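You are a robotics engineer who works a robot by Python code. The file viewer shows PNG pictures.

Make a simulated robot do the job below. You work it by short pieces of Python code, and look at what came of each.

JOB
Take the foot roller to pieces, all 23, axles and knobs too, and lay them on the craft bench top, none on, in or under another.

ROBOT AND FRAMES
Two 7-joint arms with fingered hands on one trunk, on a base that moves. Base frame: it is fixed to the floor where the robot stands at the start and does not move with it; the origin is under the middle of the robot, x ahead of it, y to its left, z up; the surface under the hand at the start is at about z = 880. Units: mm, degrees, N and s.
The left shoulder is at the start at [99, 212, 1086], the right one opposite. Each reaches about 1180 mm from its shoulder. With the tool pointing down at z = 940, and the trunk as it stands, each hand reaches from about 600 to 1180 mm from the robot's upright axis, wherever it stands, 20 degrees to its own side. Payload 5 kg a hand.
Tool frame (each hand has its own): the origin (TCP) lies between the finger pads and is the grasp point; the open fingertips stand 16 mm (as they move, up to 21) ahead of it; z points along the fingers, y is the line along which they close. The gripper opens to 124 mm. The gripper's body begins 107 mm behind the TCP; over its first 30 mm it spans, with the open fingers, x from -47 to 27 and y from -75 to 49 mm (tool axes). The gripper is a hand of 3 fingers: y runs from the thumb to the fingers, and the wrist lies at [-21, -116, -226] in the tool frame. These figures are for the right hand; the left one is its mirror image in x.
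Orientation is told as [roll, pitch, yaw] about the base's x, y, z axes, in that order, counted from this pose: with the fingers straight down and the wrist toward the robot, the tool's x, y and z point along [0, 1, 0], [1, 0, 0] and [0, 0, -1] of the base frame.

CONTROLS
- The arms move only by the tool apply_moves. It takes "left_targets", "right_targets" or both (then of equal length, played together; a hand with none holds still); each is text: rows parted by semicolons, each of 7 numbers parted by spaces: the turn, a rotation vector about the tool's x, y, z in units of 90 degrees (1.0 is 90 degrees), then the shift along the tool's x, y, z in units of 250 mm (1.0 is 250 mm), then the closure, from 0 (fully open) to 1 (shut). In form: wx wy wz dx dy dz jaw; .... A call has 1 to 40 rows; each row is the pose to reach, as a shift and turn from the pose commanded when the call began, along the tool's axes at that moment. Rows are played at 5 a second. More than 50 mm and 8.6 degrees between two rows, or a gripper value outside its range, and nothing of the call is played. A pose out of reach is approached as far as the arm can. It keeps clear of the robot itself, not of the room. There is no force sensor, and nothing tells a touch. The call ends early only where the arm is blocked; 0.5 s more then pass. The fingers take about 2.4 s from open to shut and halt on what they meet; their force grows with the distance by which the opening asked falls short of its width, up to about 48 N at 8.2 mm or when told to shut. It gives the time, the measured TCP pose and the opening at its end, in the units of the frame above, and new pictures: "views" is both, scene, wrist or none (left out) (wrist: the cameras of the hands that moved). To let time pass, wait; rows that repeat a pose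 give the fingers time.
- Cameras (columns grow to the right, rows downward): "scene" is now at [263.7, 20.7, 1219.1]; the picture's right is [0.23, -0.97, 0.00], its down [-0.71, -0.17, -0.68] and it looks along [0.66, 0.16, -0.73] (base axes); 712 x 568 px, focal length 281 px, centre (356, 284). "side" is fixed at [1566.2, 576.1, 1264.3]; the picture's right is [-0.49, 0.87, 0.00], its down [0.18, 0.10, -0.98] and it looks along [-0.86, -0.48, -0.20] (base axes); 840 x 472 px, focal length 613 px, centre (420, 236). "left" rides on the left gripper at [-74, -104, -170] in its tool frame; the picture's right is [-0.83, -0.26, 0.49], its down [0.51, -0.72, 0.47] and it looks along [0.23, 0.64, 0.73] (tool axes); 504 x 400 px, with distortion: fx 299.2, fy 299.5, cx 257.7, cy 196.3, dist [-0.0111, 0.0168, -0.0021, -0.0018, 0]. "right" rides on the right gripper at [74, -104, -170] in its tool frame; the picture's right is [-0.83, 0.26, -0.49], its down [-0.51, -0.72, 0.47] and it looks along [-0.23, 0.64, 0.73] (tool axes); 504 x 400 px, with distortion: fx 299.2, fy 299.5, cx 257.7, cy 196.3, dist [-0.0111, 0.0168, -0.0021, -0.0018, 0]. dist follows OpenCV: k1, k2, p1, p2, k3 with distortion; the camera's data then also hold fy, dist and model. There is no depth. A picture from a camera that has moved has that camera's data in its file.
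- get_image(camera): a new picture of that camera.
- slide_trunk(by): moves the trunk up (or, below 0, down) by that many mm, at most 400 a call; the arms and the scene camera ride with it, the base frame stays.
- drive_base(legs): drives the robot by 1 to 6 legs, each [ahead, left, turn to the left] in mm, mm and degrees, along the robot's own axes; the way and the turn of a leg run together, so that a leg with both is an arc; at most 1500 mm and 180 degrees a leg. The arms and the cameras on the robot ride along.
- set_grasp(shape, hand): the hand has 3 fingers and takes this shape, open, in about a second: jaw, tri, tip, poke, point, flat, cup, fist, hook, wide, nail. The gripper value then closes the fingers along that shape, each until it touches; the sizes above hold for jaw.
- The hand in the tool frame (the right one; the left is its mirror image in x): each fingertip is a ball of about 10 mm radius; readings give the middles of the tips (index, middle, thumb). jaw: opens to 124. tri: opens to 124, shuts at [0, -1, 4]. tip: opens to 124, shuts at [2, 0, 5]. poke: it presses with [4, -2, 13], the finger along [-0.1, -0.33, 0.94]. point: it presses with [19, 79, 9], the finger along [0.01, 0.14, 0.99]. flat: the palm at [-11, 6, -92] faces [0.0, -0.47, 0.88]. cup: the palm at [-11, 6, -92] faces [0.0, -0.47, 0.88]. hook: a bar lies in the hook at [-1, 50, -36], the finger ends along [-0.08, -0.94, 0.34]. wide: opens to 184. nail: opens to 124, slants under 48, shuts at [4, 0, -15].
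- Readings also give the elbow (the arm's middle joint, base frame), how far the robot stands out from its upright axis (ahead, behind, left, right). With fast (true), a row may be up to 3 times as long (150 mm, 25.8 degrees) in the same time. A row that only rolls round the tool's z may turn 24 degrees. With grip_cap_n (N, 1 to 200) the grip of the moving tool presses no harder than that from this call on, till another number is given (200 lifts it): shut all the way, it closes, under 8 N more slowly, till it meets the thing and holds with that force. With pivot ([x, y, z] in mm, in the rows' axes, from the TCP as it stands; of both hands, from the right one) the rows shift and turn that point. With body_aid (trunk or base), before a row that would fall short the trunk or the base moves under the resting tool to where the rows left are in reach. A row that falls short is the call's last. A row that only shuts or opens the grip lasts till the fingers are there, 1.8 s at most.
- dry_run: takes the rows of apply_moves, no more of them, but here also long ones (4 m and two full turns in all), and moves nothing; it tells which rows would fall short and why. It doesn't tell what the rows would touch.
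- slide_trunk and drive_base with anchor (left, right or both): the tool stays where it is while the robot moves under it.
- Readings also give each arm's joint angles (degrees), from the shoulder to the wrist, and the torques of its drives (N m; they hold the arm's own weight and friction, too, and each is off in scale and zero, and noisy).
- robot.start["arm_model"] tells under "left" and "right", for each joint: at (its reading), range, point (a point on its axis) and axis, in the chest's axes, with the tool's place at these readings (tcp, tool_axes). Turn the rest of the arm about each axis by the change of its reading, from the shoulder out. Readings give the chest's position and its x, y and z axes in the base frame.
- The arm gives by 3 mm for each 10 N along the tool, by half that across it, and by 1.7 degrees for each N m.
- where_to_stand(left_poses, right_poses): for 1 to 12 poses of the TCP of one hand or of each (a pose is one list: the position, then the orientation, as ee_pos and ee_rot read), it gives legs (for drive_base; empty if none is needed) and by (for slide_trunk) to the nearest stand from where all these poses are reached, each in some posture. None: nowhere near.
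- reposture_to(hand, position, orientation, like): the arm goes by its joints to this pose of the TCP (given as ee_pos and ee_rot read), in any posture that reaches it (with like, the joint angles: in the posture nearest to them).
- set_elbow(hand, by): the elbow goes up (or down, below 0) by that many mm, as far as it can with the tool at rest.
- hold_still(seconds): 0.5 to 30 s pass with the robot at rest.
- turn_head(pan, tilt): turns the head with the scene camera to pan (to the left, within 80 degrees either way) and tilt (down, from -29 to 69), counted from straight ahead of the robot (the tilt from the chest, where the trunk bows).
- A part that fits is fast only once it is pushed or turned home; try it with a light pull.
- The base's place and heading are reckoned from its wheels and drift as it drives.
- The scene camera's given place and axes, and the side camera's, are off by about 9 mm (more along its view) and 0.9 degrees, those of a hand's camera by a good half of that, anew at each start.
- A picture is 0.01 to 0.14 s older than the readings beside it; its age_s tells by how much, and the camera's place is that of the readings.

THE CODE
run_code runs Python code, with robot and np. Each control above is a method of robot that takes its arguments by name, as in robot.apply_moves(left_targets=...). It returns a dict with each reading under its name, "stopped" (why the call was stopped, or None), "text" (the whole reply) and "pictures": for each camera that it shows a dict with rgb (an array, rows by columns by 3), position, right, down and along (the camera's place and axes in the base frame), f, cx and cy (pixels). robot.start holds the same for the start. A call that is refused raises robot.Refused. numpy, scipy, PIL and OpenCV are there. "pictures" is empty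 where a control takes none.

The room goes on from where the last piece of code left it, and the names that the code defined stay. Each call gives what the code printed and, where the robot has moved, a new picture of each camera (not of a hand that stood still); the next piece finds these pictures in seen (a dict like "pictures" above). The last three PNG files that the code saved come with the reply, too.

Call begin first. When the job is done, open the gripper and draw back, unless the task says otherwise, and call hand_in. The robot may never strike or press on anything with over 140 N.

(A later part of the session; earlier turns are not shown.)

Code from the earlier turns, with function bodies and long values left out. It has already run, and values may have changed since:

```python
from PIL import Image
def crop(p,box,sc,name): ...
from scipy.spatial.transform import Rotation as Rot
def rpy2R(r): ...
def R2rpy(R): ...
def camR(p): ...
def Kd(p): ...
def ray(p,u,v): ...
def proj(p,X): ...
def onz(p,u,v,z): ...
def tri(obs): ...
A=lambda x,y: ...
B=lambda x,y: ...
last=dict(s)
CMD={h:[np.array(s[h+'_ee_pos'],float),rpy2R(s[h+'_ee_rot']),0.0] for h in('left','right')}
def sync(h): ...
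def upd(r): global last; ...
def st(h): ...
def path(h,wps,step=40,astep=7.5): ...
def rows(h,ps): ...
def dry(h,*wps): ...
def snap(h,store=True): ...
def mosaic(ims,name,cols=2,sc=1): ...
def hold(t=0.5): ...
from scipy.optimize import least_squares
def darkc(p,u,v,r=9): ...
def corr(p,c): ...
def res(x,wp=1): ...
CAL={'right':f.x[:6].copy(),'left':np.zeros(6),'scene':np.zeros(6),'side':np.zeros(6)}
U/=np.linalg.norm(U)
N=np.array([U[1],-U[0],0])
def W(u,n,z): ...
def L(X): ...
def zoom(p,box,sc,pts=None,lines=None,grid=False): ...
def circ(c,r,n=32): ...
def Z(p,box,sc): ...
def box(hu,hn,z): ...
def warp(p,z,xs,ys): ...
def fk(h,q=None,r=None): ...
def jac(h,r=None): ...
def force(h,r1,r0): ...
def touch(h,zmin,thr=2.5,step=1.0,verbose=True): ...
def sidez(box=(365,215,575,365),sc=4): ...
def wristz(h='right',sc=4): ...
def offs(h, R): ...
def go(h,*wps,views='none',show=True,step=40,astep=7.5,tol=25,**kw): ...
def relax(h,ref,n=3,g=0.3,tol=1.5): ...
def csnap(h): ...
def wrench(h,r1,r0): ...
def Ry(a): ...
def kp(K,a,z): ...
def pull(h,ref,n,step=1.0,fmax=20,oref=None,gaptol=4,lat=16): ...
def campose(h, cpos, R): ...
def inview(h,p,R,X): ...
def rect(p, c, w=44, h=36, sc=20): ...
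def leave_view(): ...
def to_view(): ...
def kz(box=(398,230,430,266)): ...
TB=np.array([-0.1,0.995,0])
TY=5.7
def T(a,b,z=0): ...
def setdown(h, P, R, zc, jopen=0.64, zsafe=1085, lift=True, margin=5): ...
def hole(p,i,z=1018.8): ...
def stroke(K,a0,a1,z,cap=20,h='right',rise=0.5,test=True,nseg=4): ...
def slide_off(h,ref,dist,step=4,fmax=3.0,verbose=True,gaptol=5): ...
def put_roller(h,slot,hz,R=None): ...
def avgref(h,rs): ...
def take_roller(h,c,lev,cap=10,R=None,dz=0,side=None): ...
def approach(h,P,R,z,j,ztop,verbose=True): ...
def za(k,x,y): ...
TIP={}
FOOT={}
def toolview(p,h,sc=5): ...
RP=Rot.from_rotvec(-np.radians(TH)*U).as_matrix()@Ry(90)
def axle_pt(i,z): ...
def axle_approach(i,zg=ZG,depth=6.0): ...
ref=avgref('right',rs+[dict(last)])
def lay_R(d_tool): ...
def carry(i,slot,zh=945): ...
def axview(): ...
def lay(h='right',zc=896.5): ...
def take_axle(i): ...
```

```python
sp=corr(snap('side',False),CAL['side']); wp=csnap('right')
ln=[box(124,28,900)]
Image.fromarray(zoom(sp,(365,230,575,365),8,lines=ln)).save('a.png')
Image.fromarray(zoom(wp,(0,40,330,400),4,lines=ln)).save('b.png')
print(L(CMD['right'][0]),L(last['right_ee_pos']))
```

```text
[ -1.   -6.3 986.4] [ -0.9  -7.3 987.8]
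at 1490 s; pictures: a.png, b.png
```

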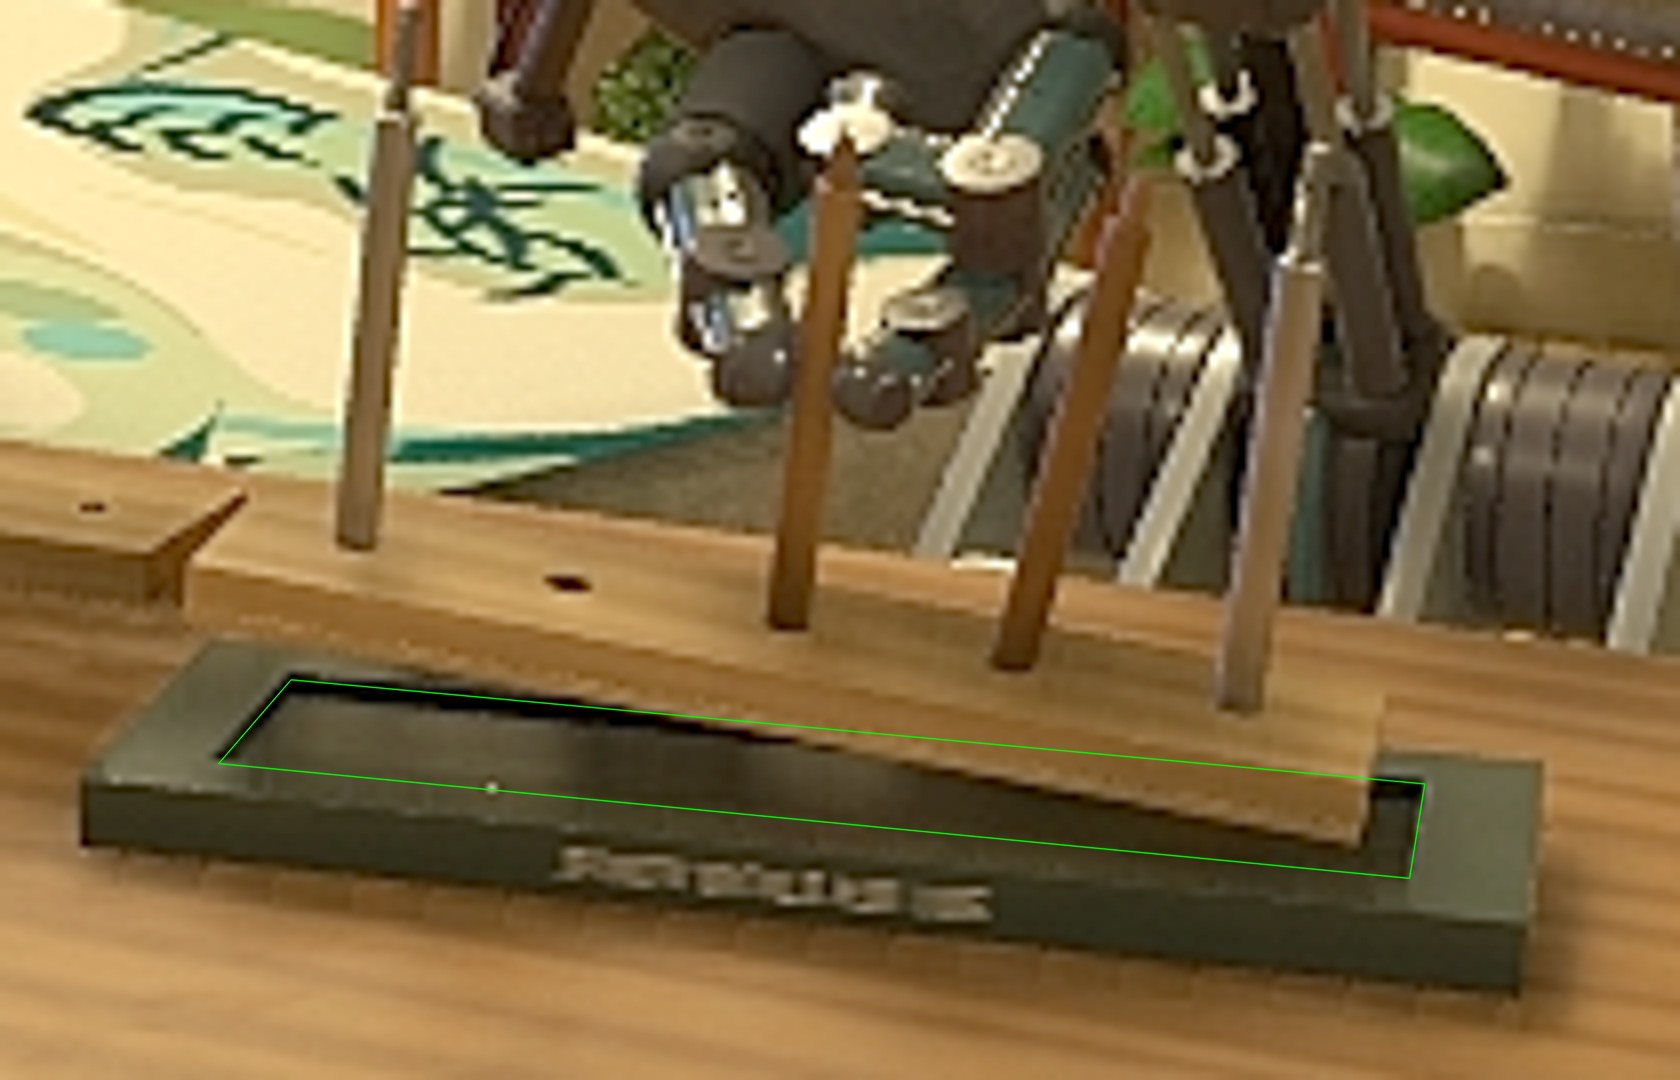

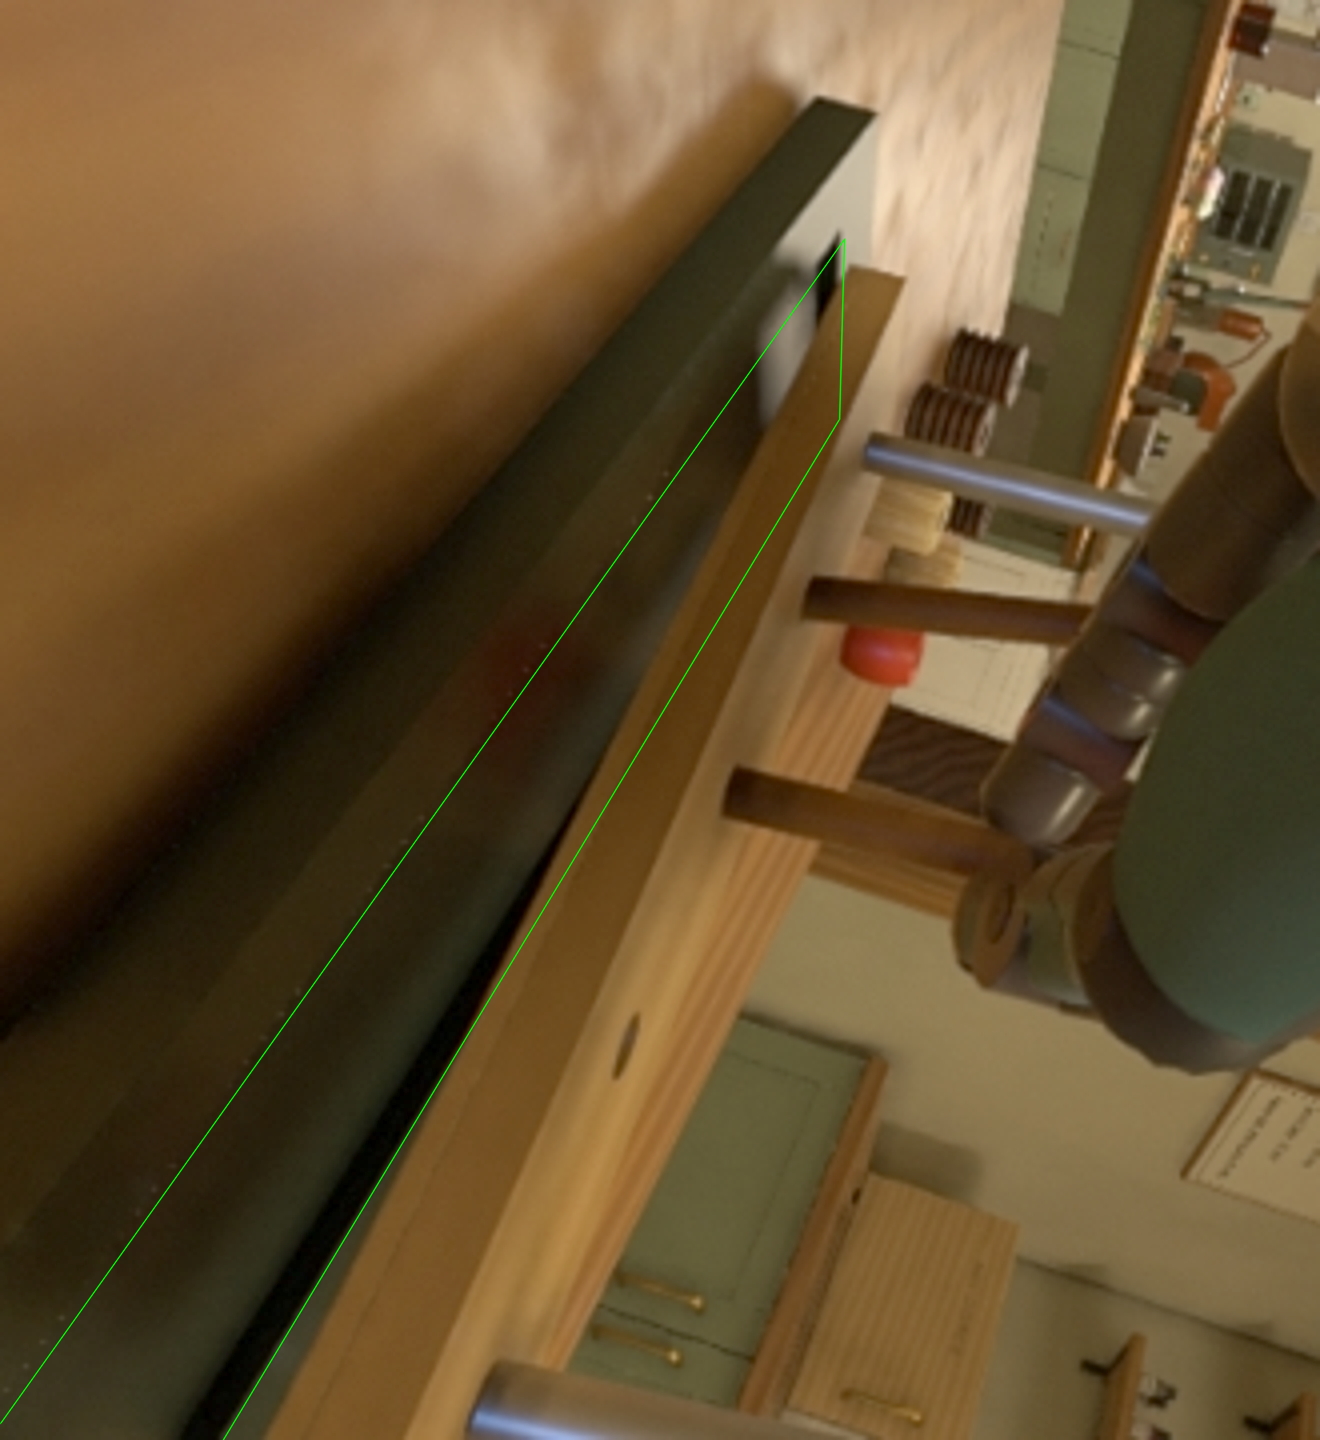

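```python
za_=Z(sp,(365,230),8); zb_=Z(wp,(0,40),4)
# rail frame: origin at the top face's middle
MP={'rodR':[-95.3,0,0],'rodL':[95.3,0,0],'h3':[-47.6,0,0],'a2':[0,0,0],'a1':[47.6,0,0],'tipL':[95.3,0,119.5],'tipR':[-95.3,0,119.5],'shR':[-95.3,0,97],'shL':[95.3,0,97],
 'farR':[-123.6,27.6,0],'farRb':[-123.6,27.6,-14],'farLb':[123.6,27.6,-14],'nearL':[123.6,-27.6,0],'nearLb':[123.6,-27.6,-14]}
def fitrail(obs,x0=None):
    def r_(x):
        Rm=Rot.from_rotvec(np.radians(x[3:])).as_matrix()
        return np.concatenate([proj(o[0],W(*(x[:3]+Rm@MP[k])))[0]-o[1:] for k,o in obs])
    ff=least_squares(r_,[0,0,920,0,0,0] if x0 is None else x0); Rm=Rot.from_rotvec(np.radians(ff.x[3:])).as_matrix()
    print('pose',ff.x,'res',ff.fun)
    for a in(1,-1):
        for b in (1,-1): print('  bottom corner',ff.x[:3]+Rm@[a*123.6,b*27.6,-14])
    return ff.x
x=fitrail([('rodR',za_(356,544)),('rodL',za_(1238,709)),('h3',za_(568,582)),('a2',za_(789,625)),('a1',za_(1013,664)),('tipL',za_(1320,148)),('shR',za_(391,118)),('shL',za_(1302,262)),('farR',za_(188,563)),('farLb',za_(1360,846)),
 ('rodL',zb_(874,452)),('a1',zb_(813,597)),('a2',zb_(737,792)),('h3',zb_(627,1046)),('rodR',zb_(490,1395)),('nearL',zb_(905,277)),('nearLb',zb_(846,266))])
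```

```text
pose [ -8.1  -1.7 930.6   1.    5.3   0.3] res [-0.4  0.9  0.1  0.1 -0.   0.9 -0.3  0.5 -0.3  0.6  0.   0.1  0.9 -0.6  0.3 -0.7  0.1  0.1 -0.3 -0.3 -0.6 -0.8 -0.3  0.4 -0.6 -0.5  1.4 -0.6 -0.4
  0.9  0.5  0.6  0.4  0. ]
  bottom corner [113.6  26.9 905.8]
  bottom corner [113.8 -28.3 904.8]
  bottom corner [-132.5   25.4  928.6]
  bottom corner [-132.3  -29.8  927.7]
at 1490 s; pictures: none, as the robot has not moved
```

```python
go('right',dict(d=8.3*U+1.0*N,step=1.5),dict(d=[0,0,-4],step=1.5),dict(n=3))
def both():
    sp=corr(snap('side',False),CAL['side']); return zoom(sp,(365,270,575,365),4,lines=[box(124,28,900)])
a=both()
go('right',dict(d=[0,0,-6],step=1.2),dict(n=2)); b=both()
mosaic([a,b],'a.png',2); Image.fromarray(zoom(csnap('right'),(0,40,330,400),3)).save('b.png')
```

```text
right t 1492.0 pos [654.1 170.4 983.6] rot [-67.7   0.1 104.9] gap 5.2 err [-0.3  1.9  1.2] q [ 133.6   31.4 -100.2  130.6   17.8  -43.9    8.4]
right t 1493.6 pos [654.4 169.1 978.1] rot [-67.7   0.1 104.9] gap 5.2 err [-0.   0.6  1.7] q [ 133.4   31.4 -100.8  130.7   16.7  -43.9    9. ]
at 1494 s; pictures: scene, right, side, a.png, b.png
```

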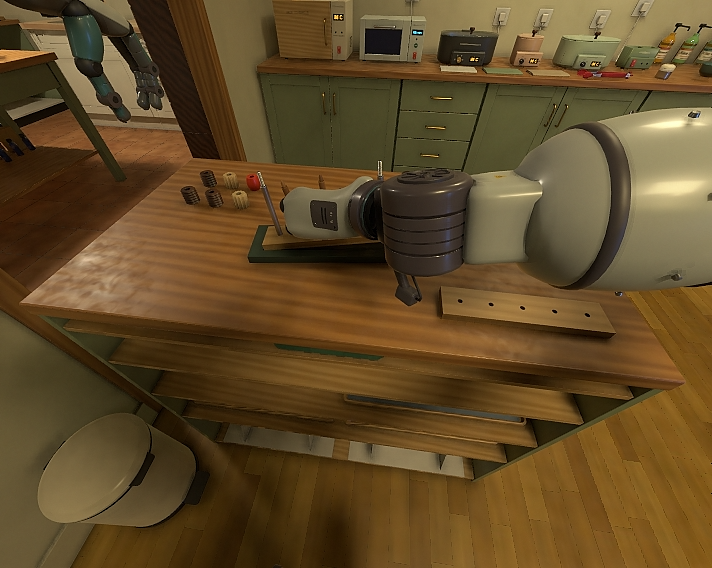

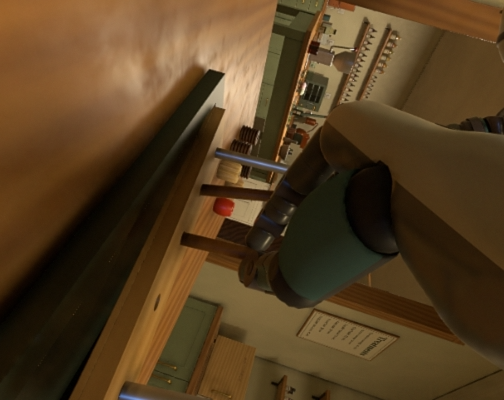

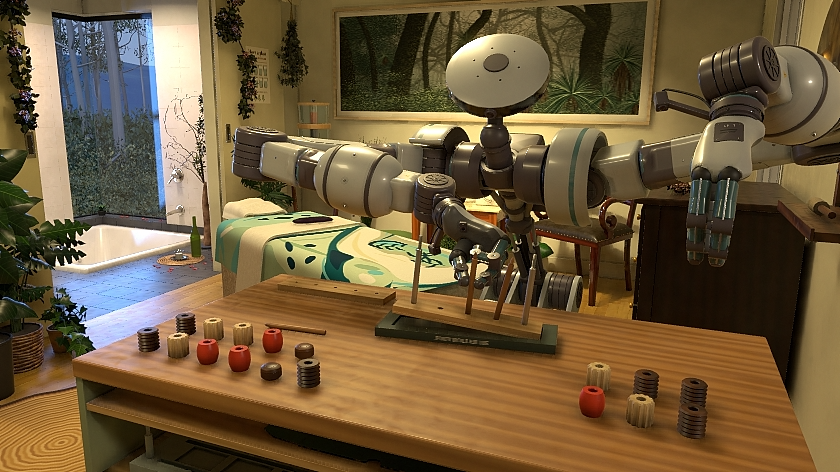

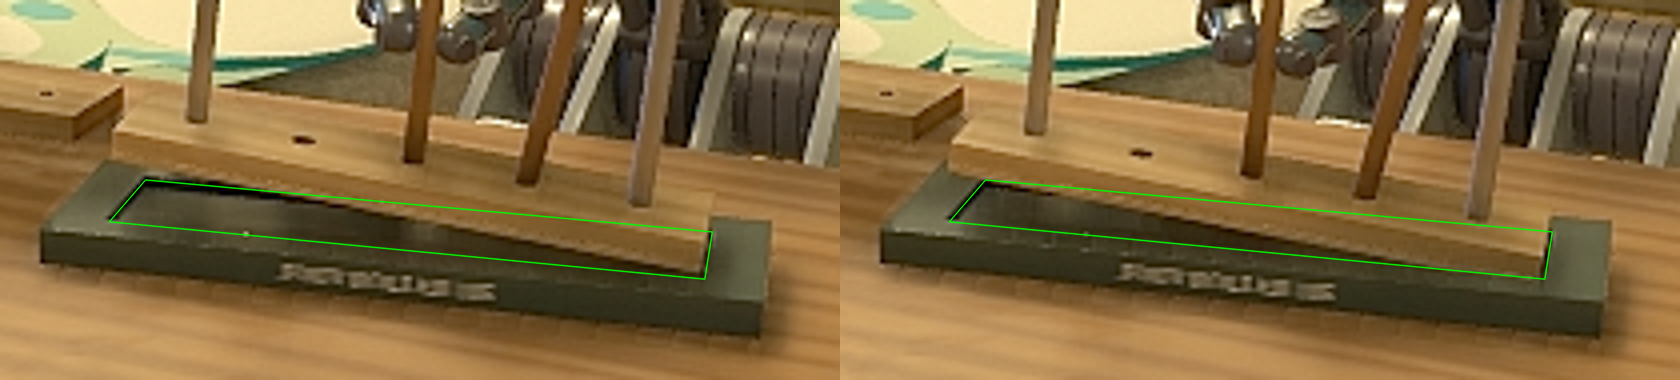

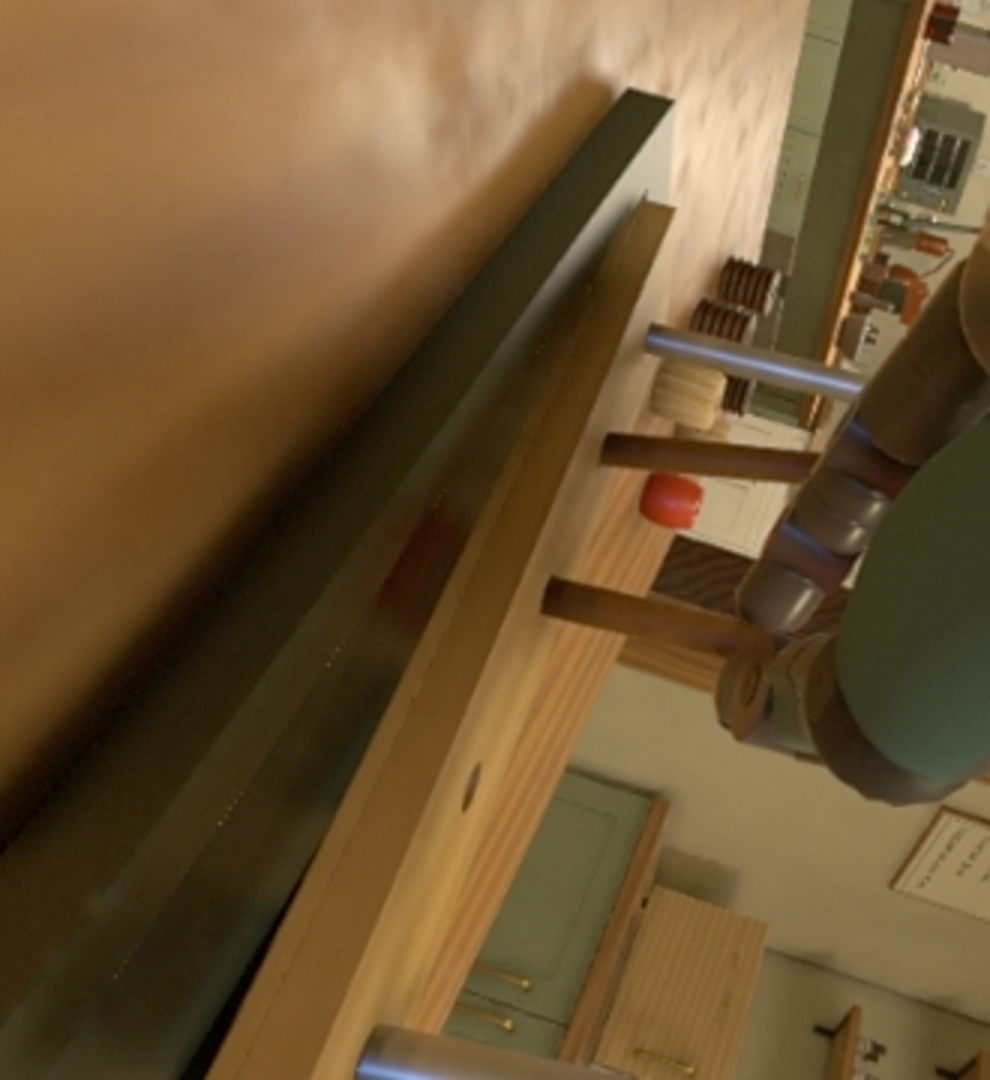

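```python
go('right',dict(d=[0,0,-1.5],step=1),dict(d=-3.2*U+[0,0,-6],step=1.0),dict(n=2)); a=both()
go('right',dict(d=-3.2*U+[0,0,-6],step=1.0),dict(n=2)); b=both()
print(L(last['right_ee_pos']),force('right',last,ref))
mosaic([a,b],'a.png',2); Image.fromarray(zoom(csnap('right'),(0,40,330,400),3)).save('b.png')
```

```text
right t 1496.1 pos [654.9 165.6 971.2] rot [-67.7   0.1 104.9] gap 5.2 err [-0.3  0.2  2.3] q [ 132.4   31.8 -100.9  130.7   15.7  -43.8    8.9]
right t 1498.1 pos [654.7 161.8 964.7] rot [-67.8   0.1 104.9] gap 5.2 err [-1.3 -0.5  1.8] q [ 131.5   32.3 -101.1  131.    14.7  -43.7    8.8]
[  0.7  -6.7 964.7] [-4.1 -2.  -1.2]
at 1498 s; pictures: scene, right, side, a.png, b.png
```

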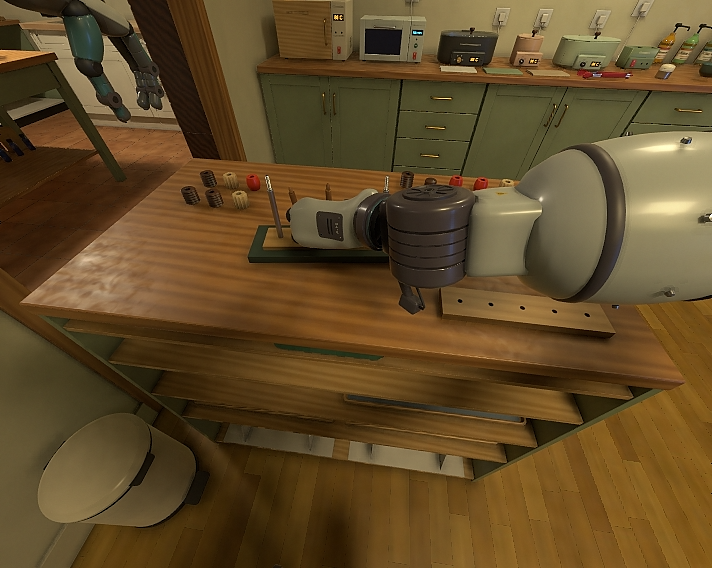

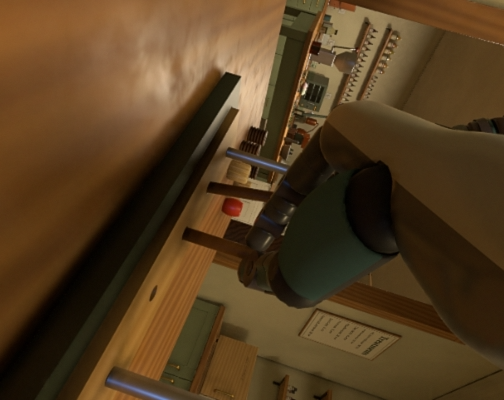

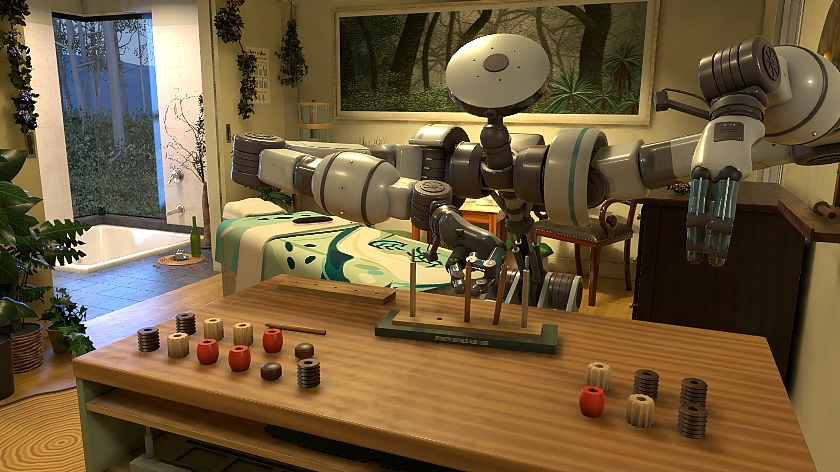

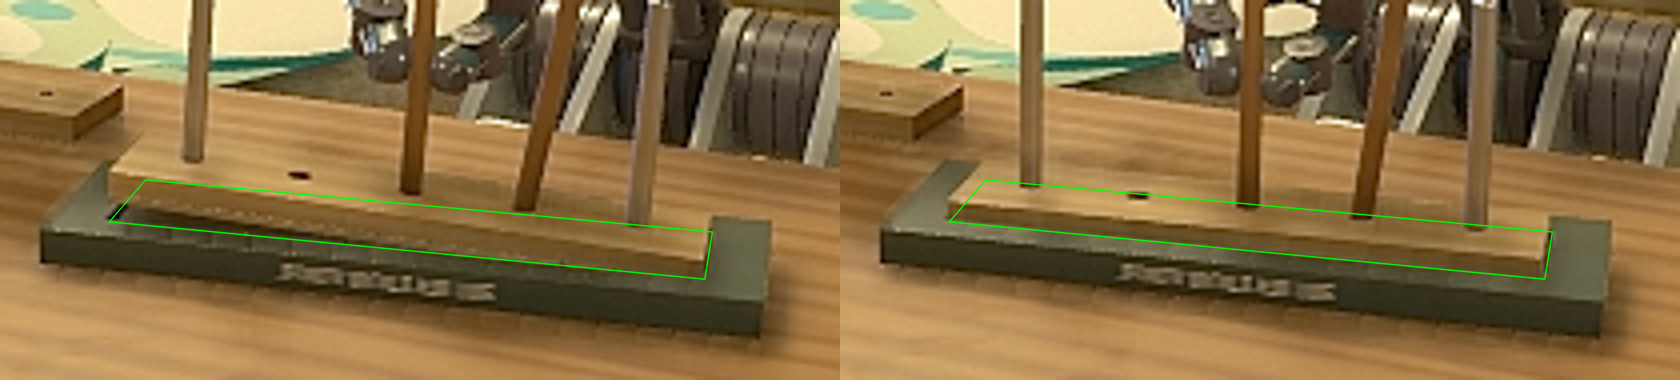

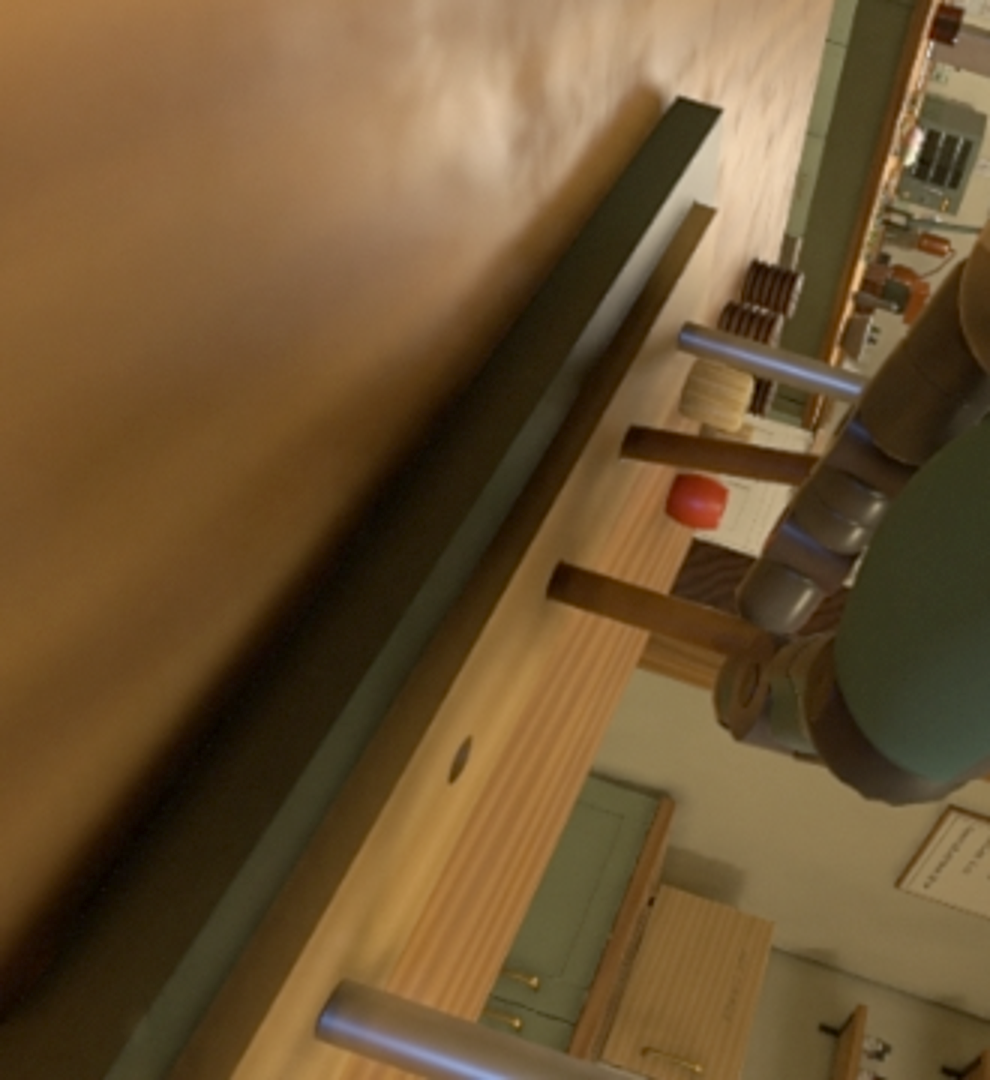

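```python
go('right',dict(d=[0,0,-1.5]),dict(j=0.93),dict(j=0.82,n=5,jramp=True),dict(n=2)); a=both()
upd(robot.set_grasp(shape='tip',hand='left')); CMD['left'][2]=0
RH=Rot.from_rotvec(np.radians(35)*U).as_matrix()@Ry(-90); print(R2rpy(RH),RH[:,2]@N)
dry('left',dict(p=W(60,90,1085),R=RH),dict(p=W(24,60,935)),dict(p=W(24,16.5,920)))
go('left',dict(j=0.97),dict(p=W(70,100,1085),R=RH,astep=5),dict(p=W(24,65,1000)))
print(last['left_elbow'],fk('left')[2][3:])
mosaic([a],'a.png',1)
```

```text
right t 1500.4 pos [656.1 163.2 961.5] rot [-67.8   0.1 104.9] gap 23.5 err [0.1 0.9 0.1] q [ 131.3   32.3 -101.1  130.8   14.5  -43.6    8.7]
[-35.    0.  -75.2] -0.573576436351046
every row is in reach
left fingertips at the last pose, as now bent (base frame): [[686.0, 121.0, 919.0], [710.0, 206.0, 958.0], [651.0, 260.0, 919.0]]
left t 1510.5 pos [ 716.6  202.  1000.1] rot [-34.9   0.4 -75.3] gap 3.7 err [-1.5 -0.6  0.1] q [-42.  131.7  77.1  80.2 147.8 -82.9 -36.4]
[431.1, 547.4, 1178.3] [[ 432.2  545.8 1177.8]
 [ 571.9  503.9 1179.5]
 [ 829.6  350.1 1171.2]
 [ 813.6  311.9 1135.1]]
at 1510 s; pictures: scene, right, left, side, a.png
```

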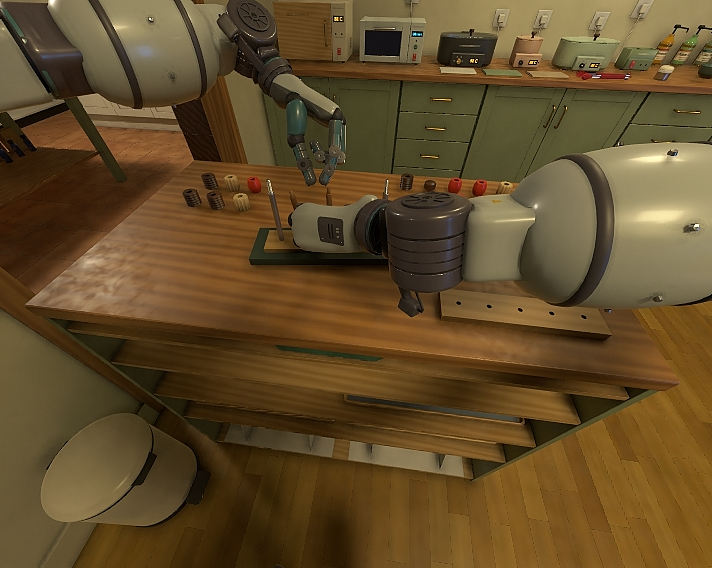

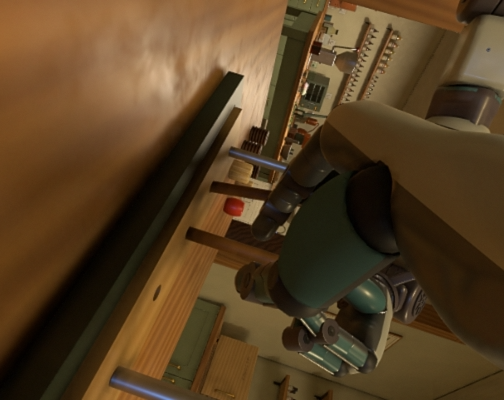

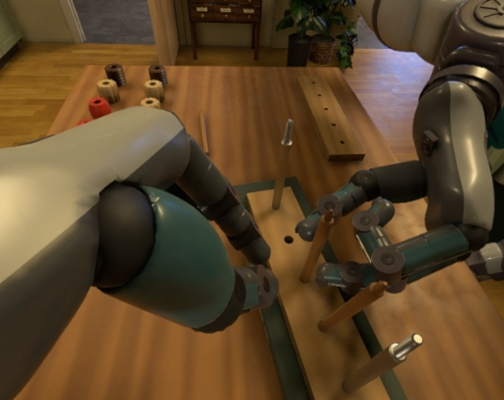

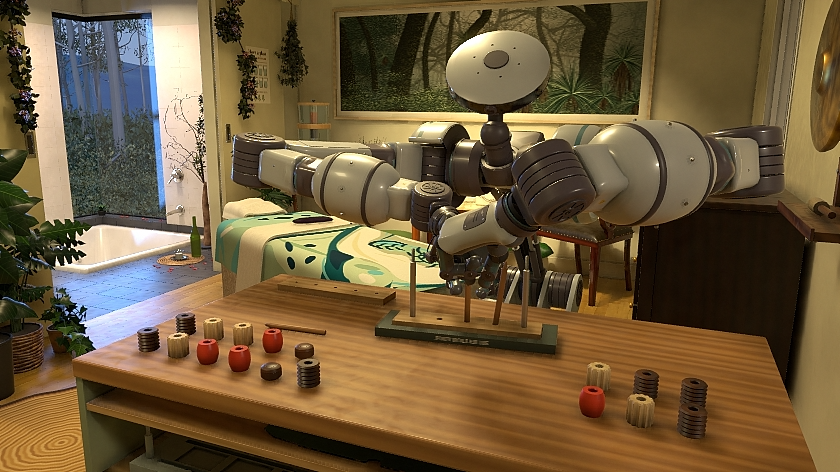

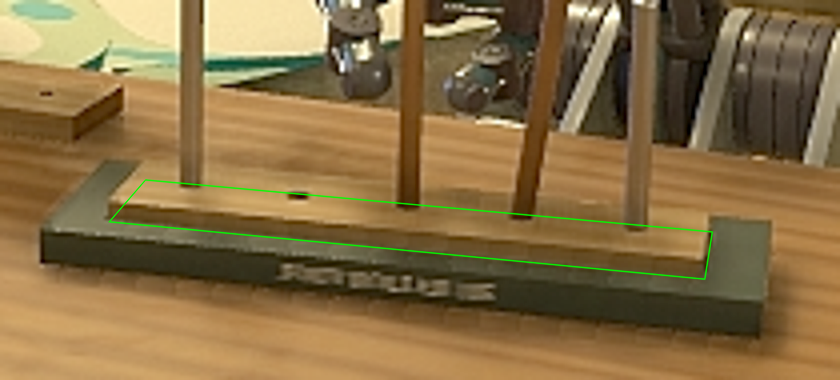

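```python
st('right')
go('left',dict(p=W(24,58,935),step=12),dict(p=W(24,30,931),step=6)); e=np.array(last['left_ee_pos'])-CMD['left'][0]
go('left',dict(p=W(24,17,931)-e*[0.8,0.8,0],step=3),dict(d=[0,0,-3],step=1.5)); print(L(last['left_ee_pos'])); lfree=dict(last)
touch('left',912,thr=14,step=1.5); print(L(last['left_ee_pos'])); st('right'); print(L(last['right_ee_pos']))
mosaic([zoom(snap('left',False),(200,180,420,380),4),zoom(snap('right',False),(130,150,350,350),4)],'a.png')
```

```text
right t 1510.5 pos [656.3 163.2 961.3] rot [-67.7   0.1 104.9] gap 24.0 err [ 0.3  0.9 -0.1] q [ 130.2   32.2 -101.4  130.6   13.5  -43.5    8.8]
left t 1513.1 pos [681.  194.  930.9] rot [-35.    0.3 -75.3] gap 3.7 err [-3.3  0.3 -0.1] q [-45.  128.3  74.7  88.  145.9 -75.9 -37.9]
left t 1514.5 pos [673.7 190.  928.4] rot [-35.    0.2 -75.3] gap 3.7 err [-0.6 -0.1  0.4] q [-45.  127.8  74.4  89.6 145.7 -74.8 -37.4]
[ 23.1  18.8 928.4]
  z 926.5 [674.3, 189.8, 928.2] [0.7 1.3 0.1] 3.7
  z 925.0 [673.1, 191.4, 925.1] [0.7 0.7 0.6] 3.7
  z 923.5 [673.2, 191.1, 924.7] [0.7 1.  0.9] 3.7
  z 922.0 [674.4, 192.0, 922.9] [0.5 0.7 0.6] 3.7
  z 920.5 [673.4, 192.6, 923.7] [0.6 0.9 2.8] 3.7
  z 919.0 [673.5, 192.6, 923.5] [1.2 1.4 5.4] 4.5
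  z 917.5 [673.4, 192.7, 923.2] [1.9 1.4 6.5] 4.6
  z 916.0 [673.9, 192.3, 921.0] [ 1.6  2.1 10.7] 6.6
  z 914.5 [675.0, 191.6, 922.2] [ 2.3  2.3 14.8] 2.8
[ 24.4  20.5 922.2]
right t 1519.2 pos [653.5 162.6 962.1] rot [-67.8   0.1 104.9] gap 24.0 err [-2.5  0.3  0.7] q [ 130.2   32.2 -101.4  130.6   13.5  -43.5    8.8]
[  1.8  -7.7 962.1]
at 1519 s; pictures: scene, left, side, a.png
```

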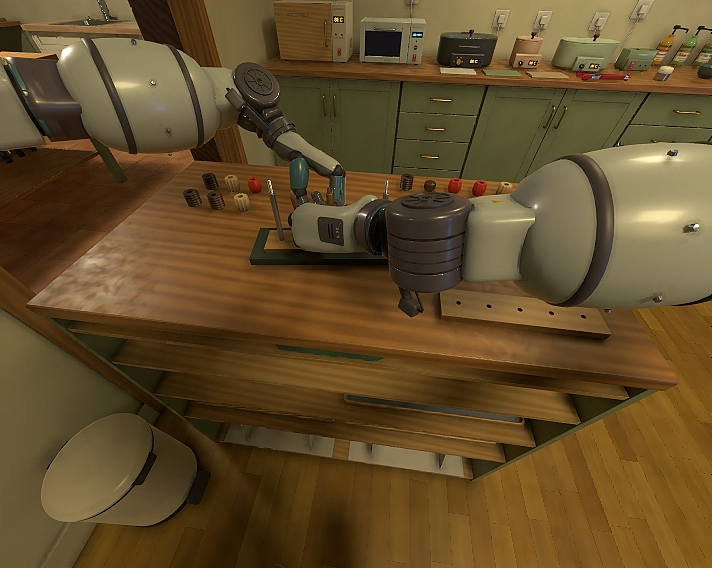

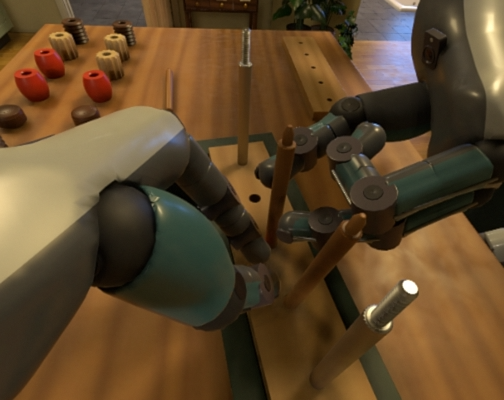

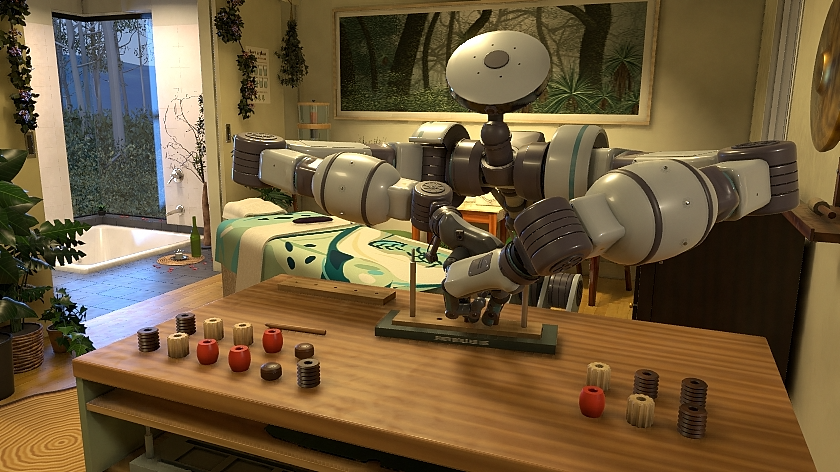

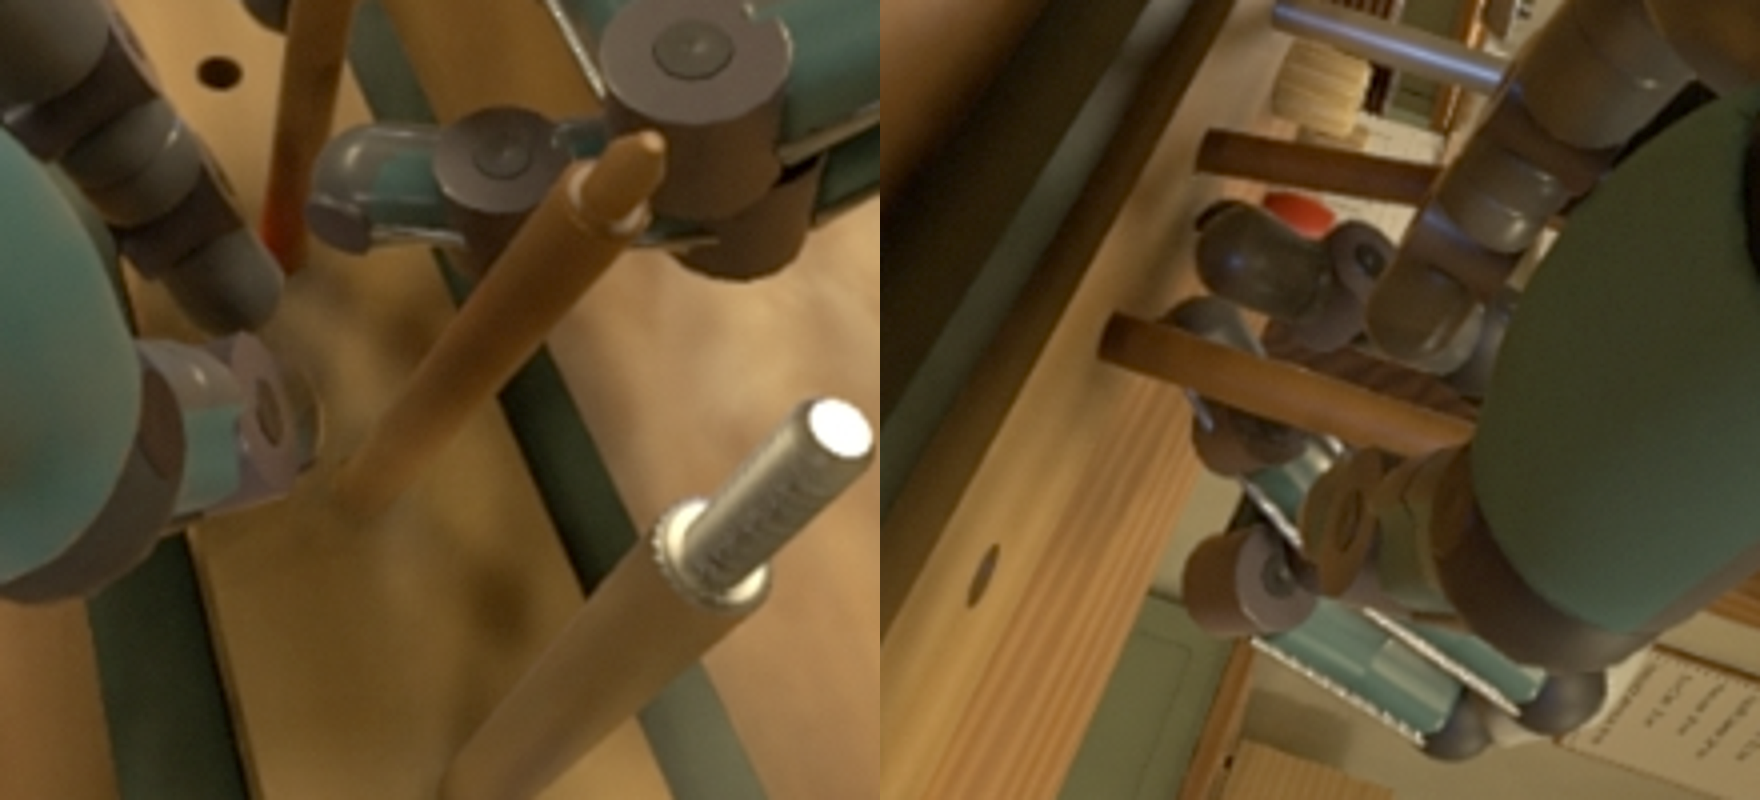

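```python
G=axle_pt(2,960)-RP@[1.2,0,5]
go('right',dict(d=(G-np.array(last['right_ee_pos']))*0.9,step=1.5)); print(L(last['right_ee_pos']),L(G)); rs=[dict(last)]
go('right',dict(j=1.0),dict(n=6),grip_cap_n=16); print(last['right_fingertips']); ref=avgref('right',rs+[dict(last)])
a=zoom(snap('right',False),(130,150,350,350),4)
pull('right',ref,10,step=1,fmax=8,oref=lfree,gaptol=3)
mosaic([a,zoom(snap('right',False),(130,150,350,350),4)],'a.png')
```

```text
right t 1520.9 pos [658.2 160.3 964.7] rot [-67.8   0.1 104.9] gap 24.0 err [-0.8 -1.4  2.5] q [ 130.3   32.4 -101.4  130.2   13.8  -42.9    8.6]
[ -1.6  -3.7 964.7] [  0.3  -4.7 963. ]
right t 1523.2 pos [658.2 160.6 964.5] rot [-67.8   0.1 104.9] gap 6.8 err [-0.8 -1.1  2.3] q [ 130.2   32.4 -101.4  130.2   13.7  -43.     8.6]
[[3.6, 11.7, 5.4], [-11.9, -4.0, -70.8], [0.5, -12.6, 2.7]]
963.2 [658.2, 160.6, 964.6] [ 0.2 -0.5 -1.4] 6.8 | 924.3 [-1.1  2.2 15.6]
964.2 [658.5, 160.2, 965.2] [-1.4 -0.5 -4.2] 6.8 | 924.2 [-1.4  2.4 15.4]
965.2 [657.7, 161.0, 965.6] [-1.1 -0.2  0.1] 6.7 | 923.2 [-2.   1.9 15.7]
966.2 [657.0, 161.9, 967.4] [-0.2  1.  -0.8] 6.7 | 923.2 [-1.5  2.5 15.1]
967.2 [658.2, 161.7, 968.4] [-0.9 -0.  -0.7] 6.7 | 923.2 [-1.9  1.7 14.8]
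968.2 [657.8, 161.4, 968.3] [-0.9 -0.2 -0.1] 6.7 | 923.2 [-1.9  2.6 15.3]
969.2 [656.9, 162.5, 970.8] [-0.8 -0.  -0.7] 6.7 | 923.4 [-1.4  2.4 14.9]
970.2 [657.0, 162.5, 970.7] [-1.7 -0.3 -0.6] 6.7 | 923.3 [-1.4  2.6 15.6]
971.2 [658.1, 161.5, 973.1] [-1.6 -1.2  0.5] 6.7 | 923.4 [-1.6  1.7 14.8]
972.2 [658.1, 161.5, 973.2] [-0.3  0.5 -0.4] 6.7 | 923.4 [-1.2  1.8 15.1]
at 1529 s; pictures: scene, right, side, a.png
```

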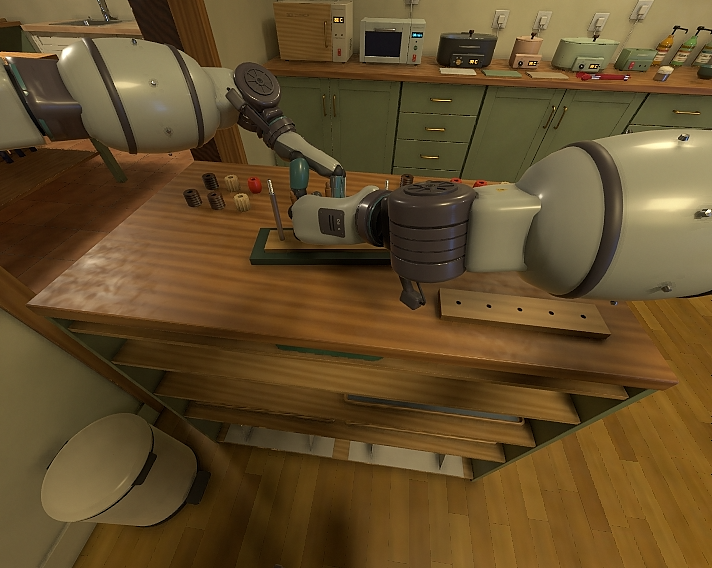

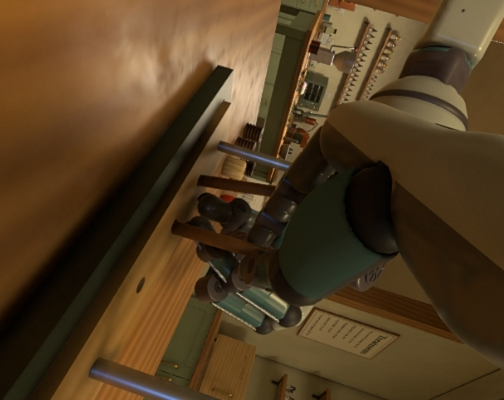

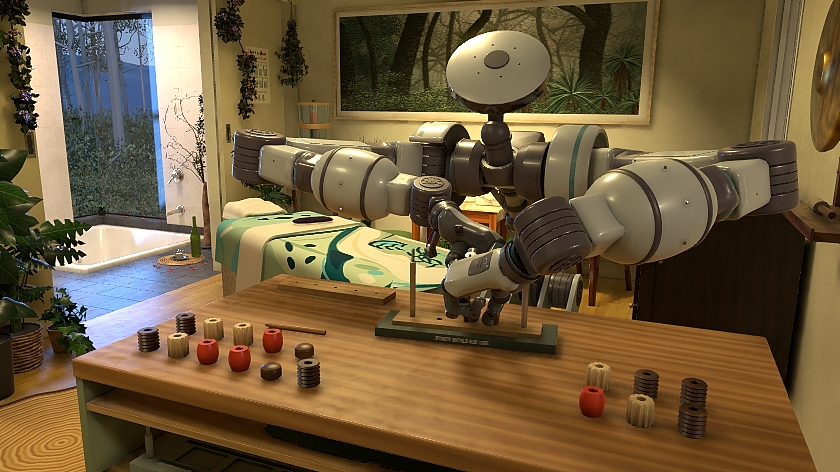

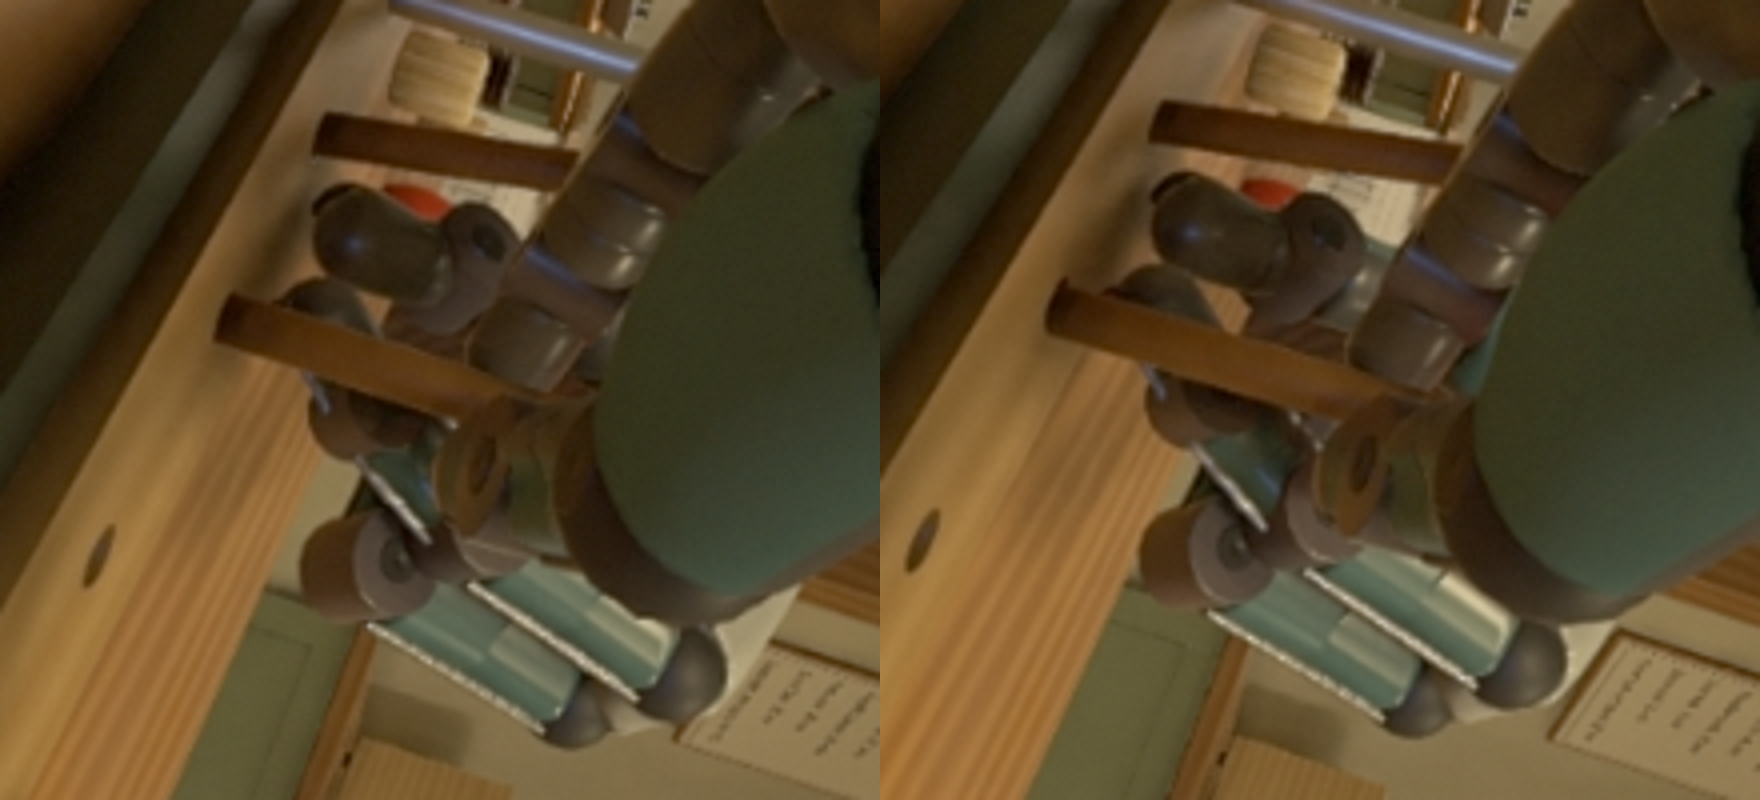

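```python
go('right',dict(d=[0,0,14],step=2),grip_cap_n=9); a=zoom(snap('right',False),(130,150,350,350),3)
go('left',dict(d=[0,0,16],step=2),dict(d=30*N+[0,0,5],step=6))
Rl=carry(2,(235,220))
mosaic([a]+axview(),'a.png',2)
```

```text
right t 1530.4 pos [656.9 161.4 986.6] rot [-67.8   0.1 104.9] gap 5.1 err [-2.1 -0.3  0.4] q [ 132.7   32.5 -100.5  130.5   17.2  -42.9    7.9]
left t 1534.0 pos [701.4 198.5 936.1] rot [-34.9   0.2 -75.4] gap 4.4 err [-1.9  0.7  0.6] q [-46.3 130.   76.1  84.  145.7 -78.  -38.7]
lean 21.04932026977167
right t 1543.8 pos [ 724.1 -120.9  943.6] rot [20.7  0.   5.7] gap 6.0 err [-1.7 -1.3 -1.4] q [125.3  58.5 -85.5 119.7  69.2 -58.7  68.5]
gap 6.0 forearm z [1114.  1125.6 1146.9 1105.8]
at 1544 s; pictures: scene, right, left, side, a.png
```

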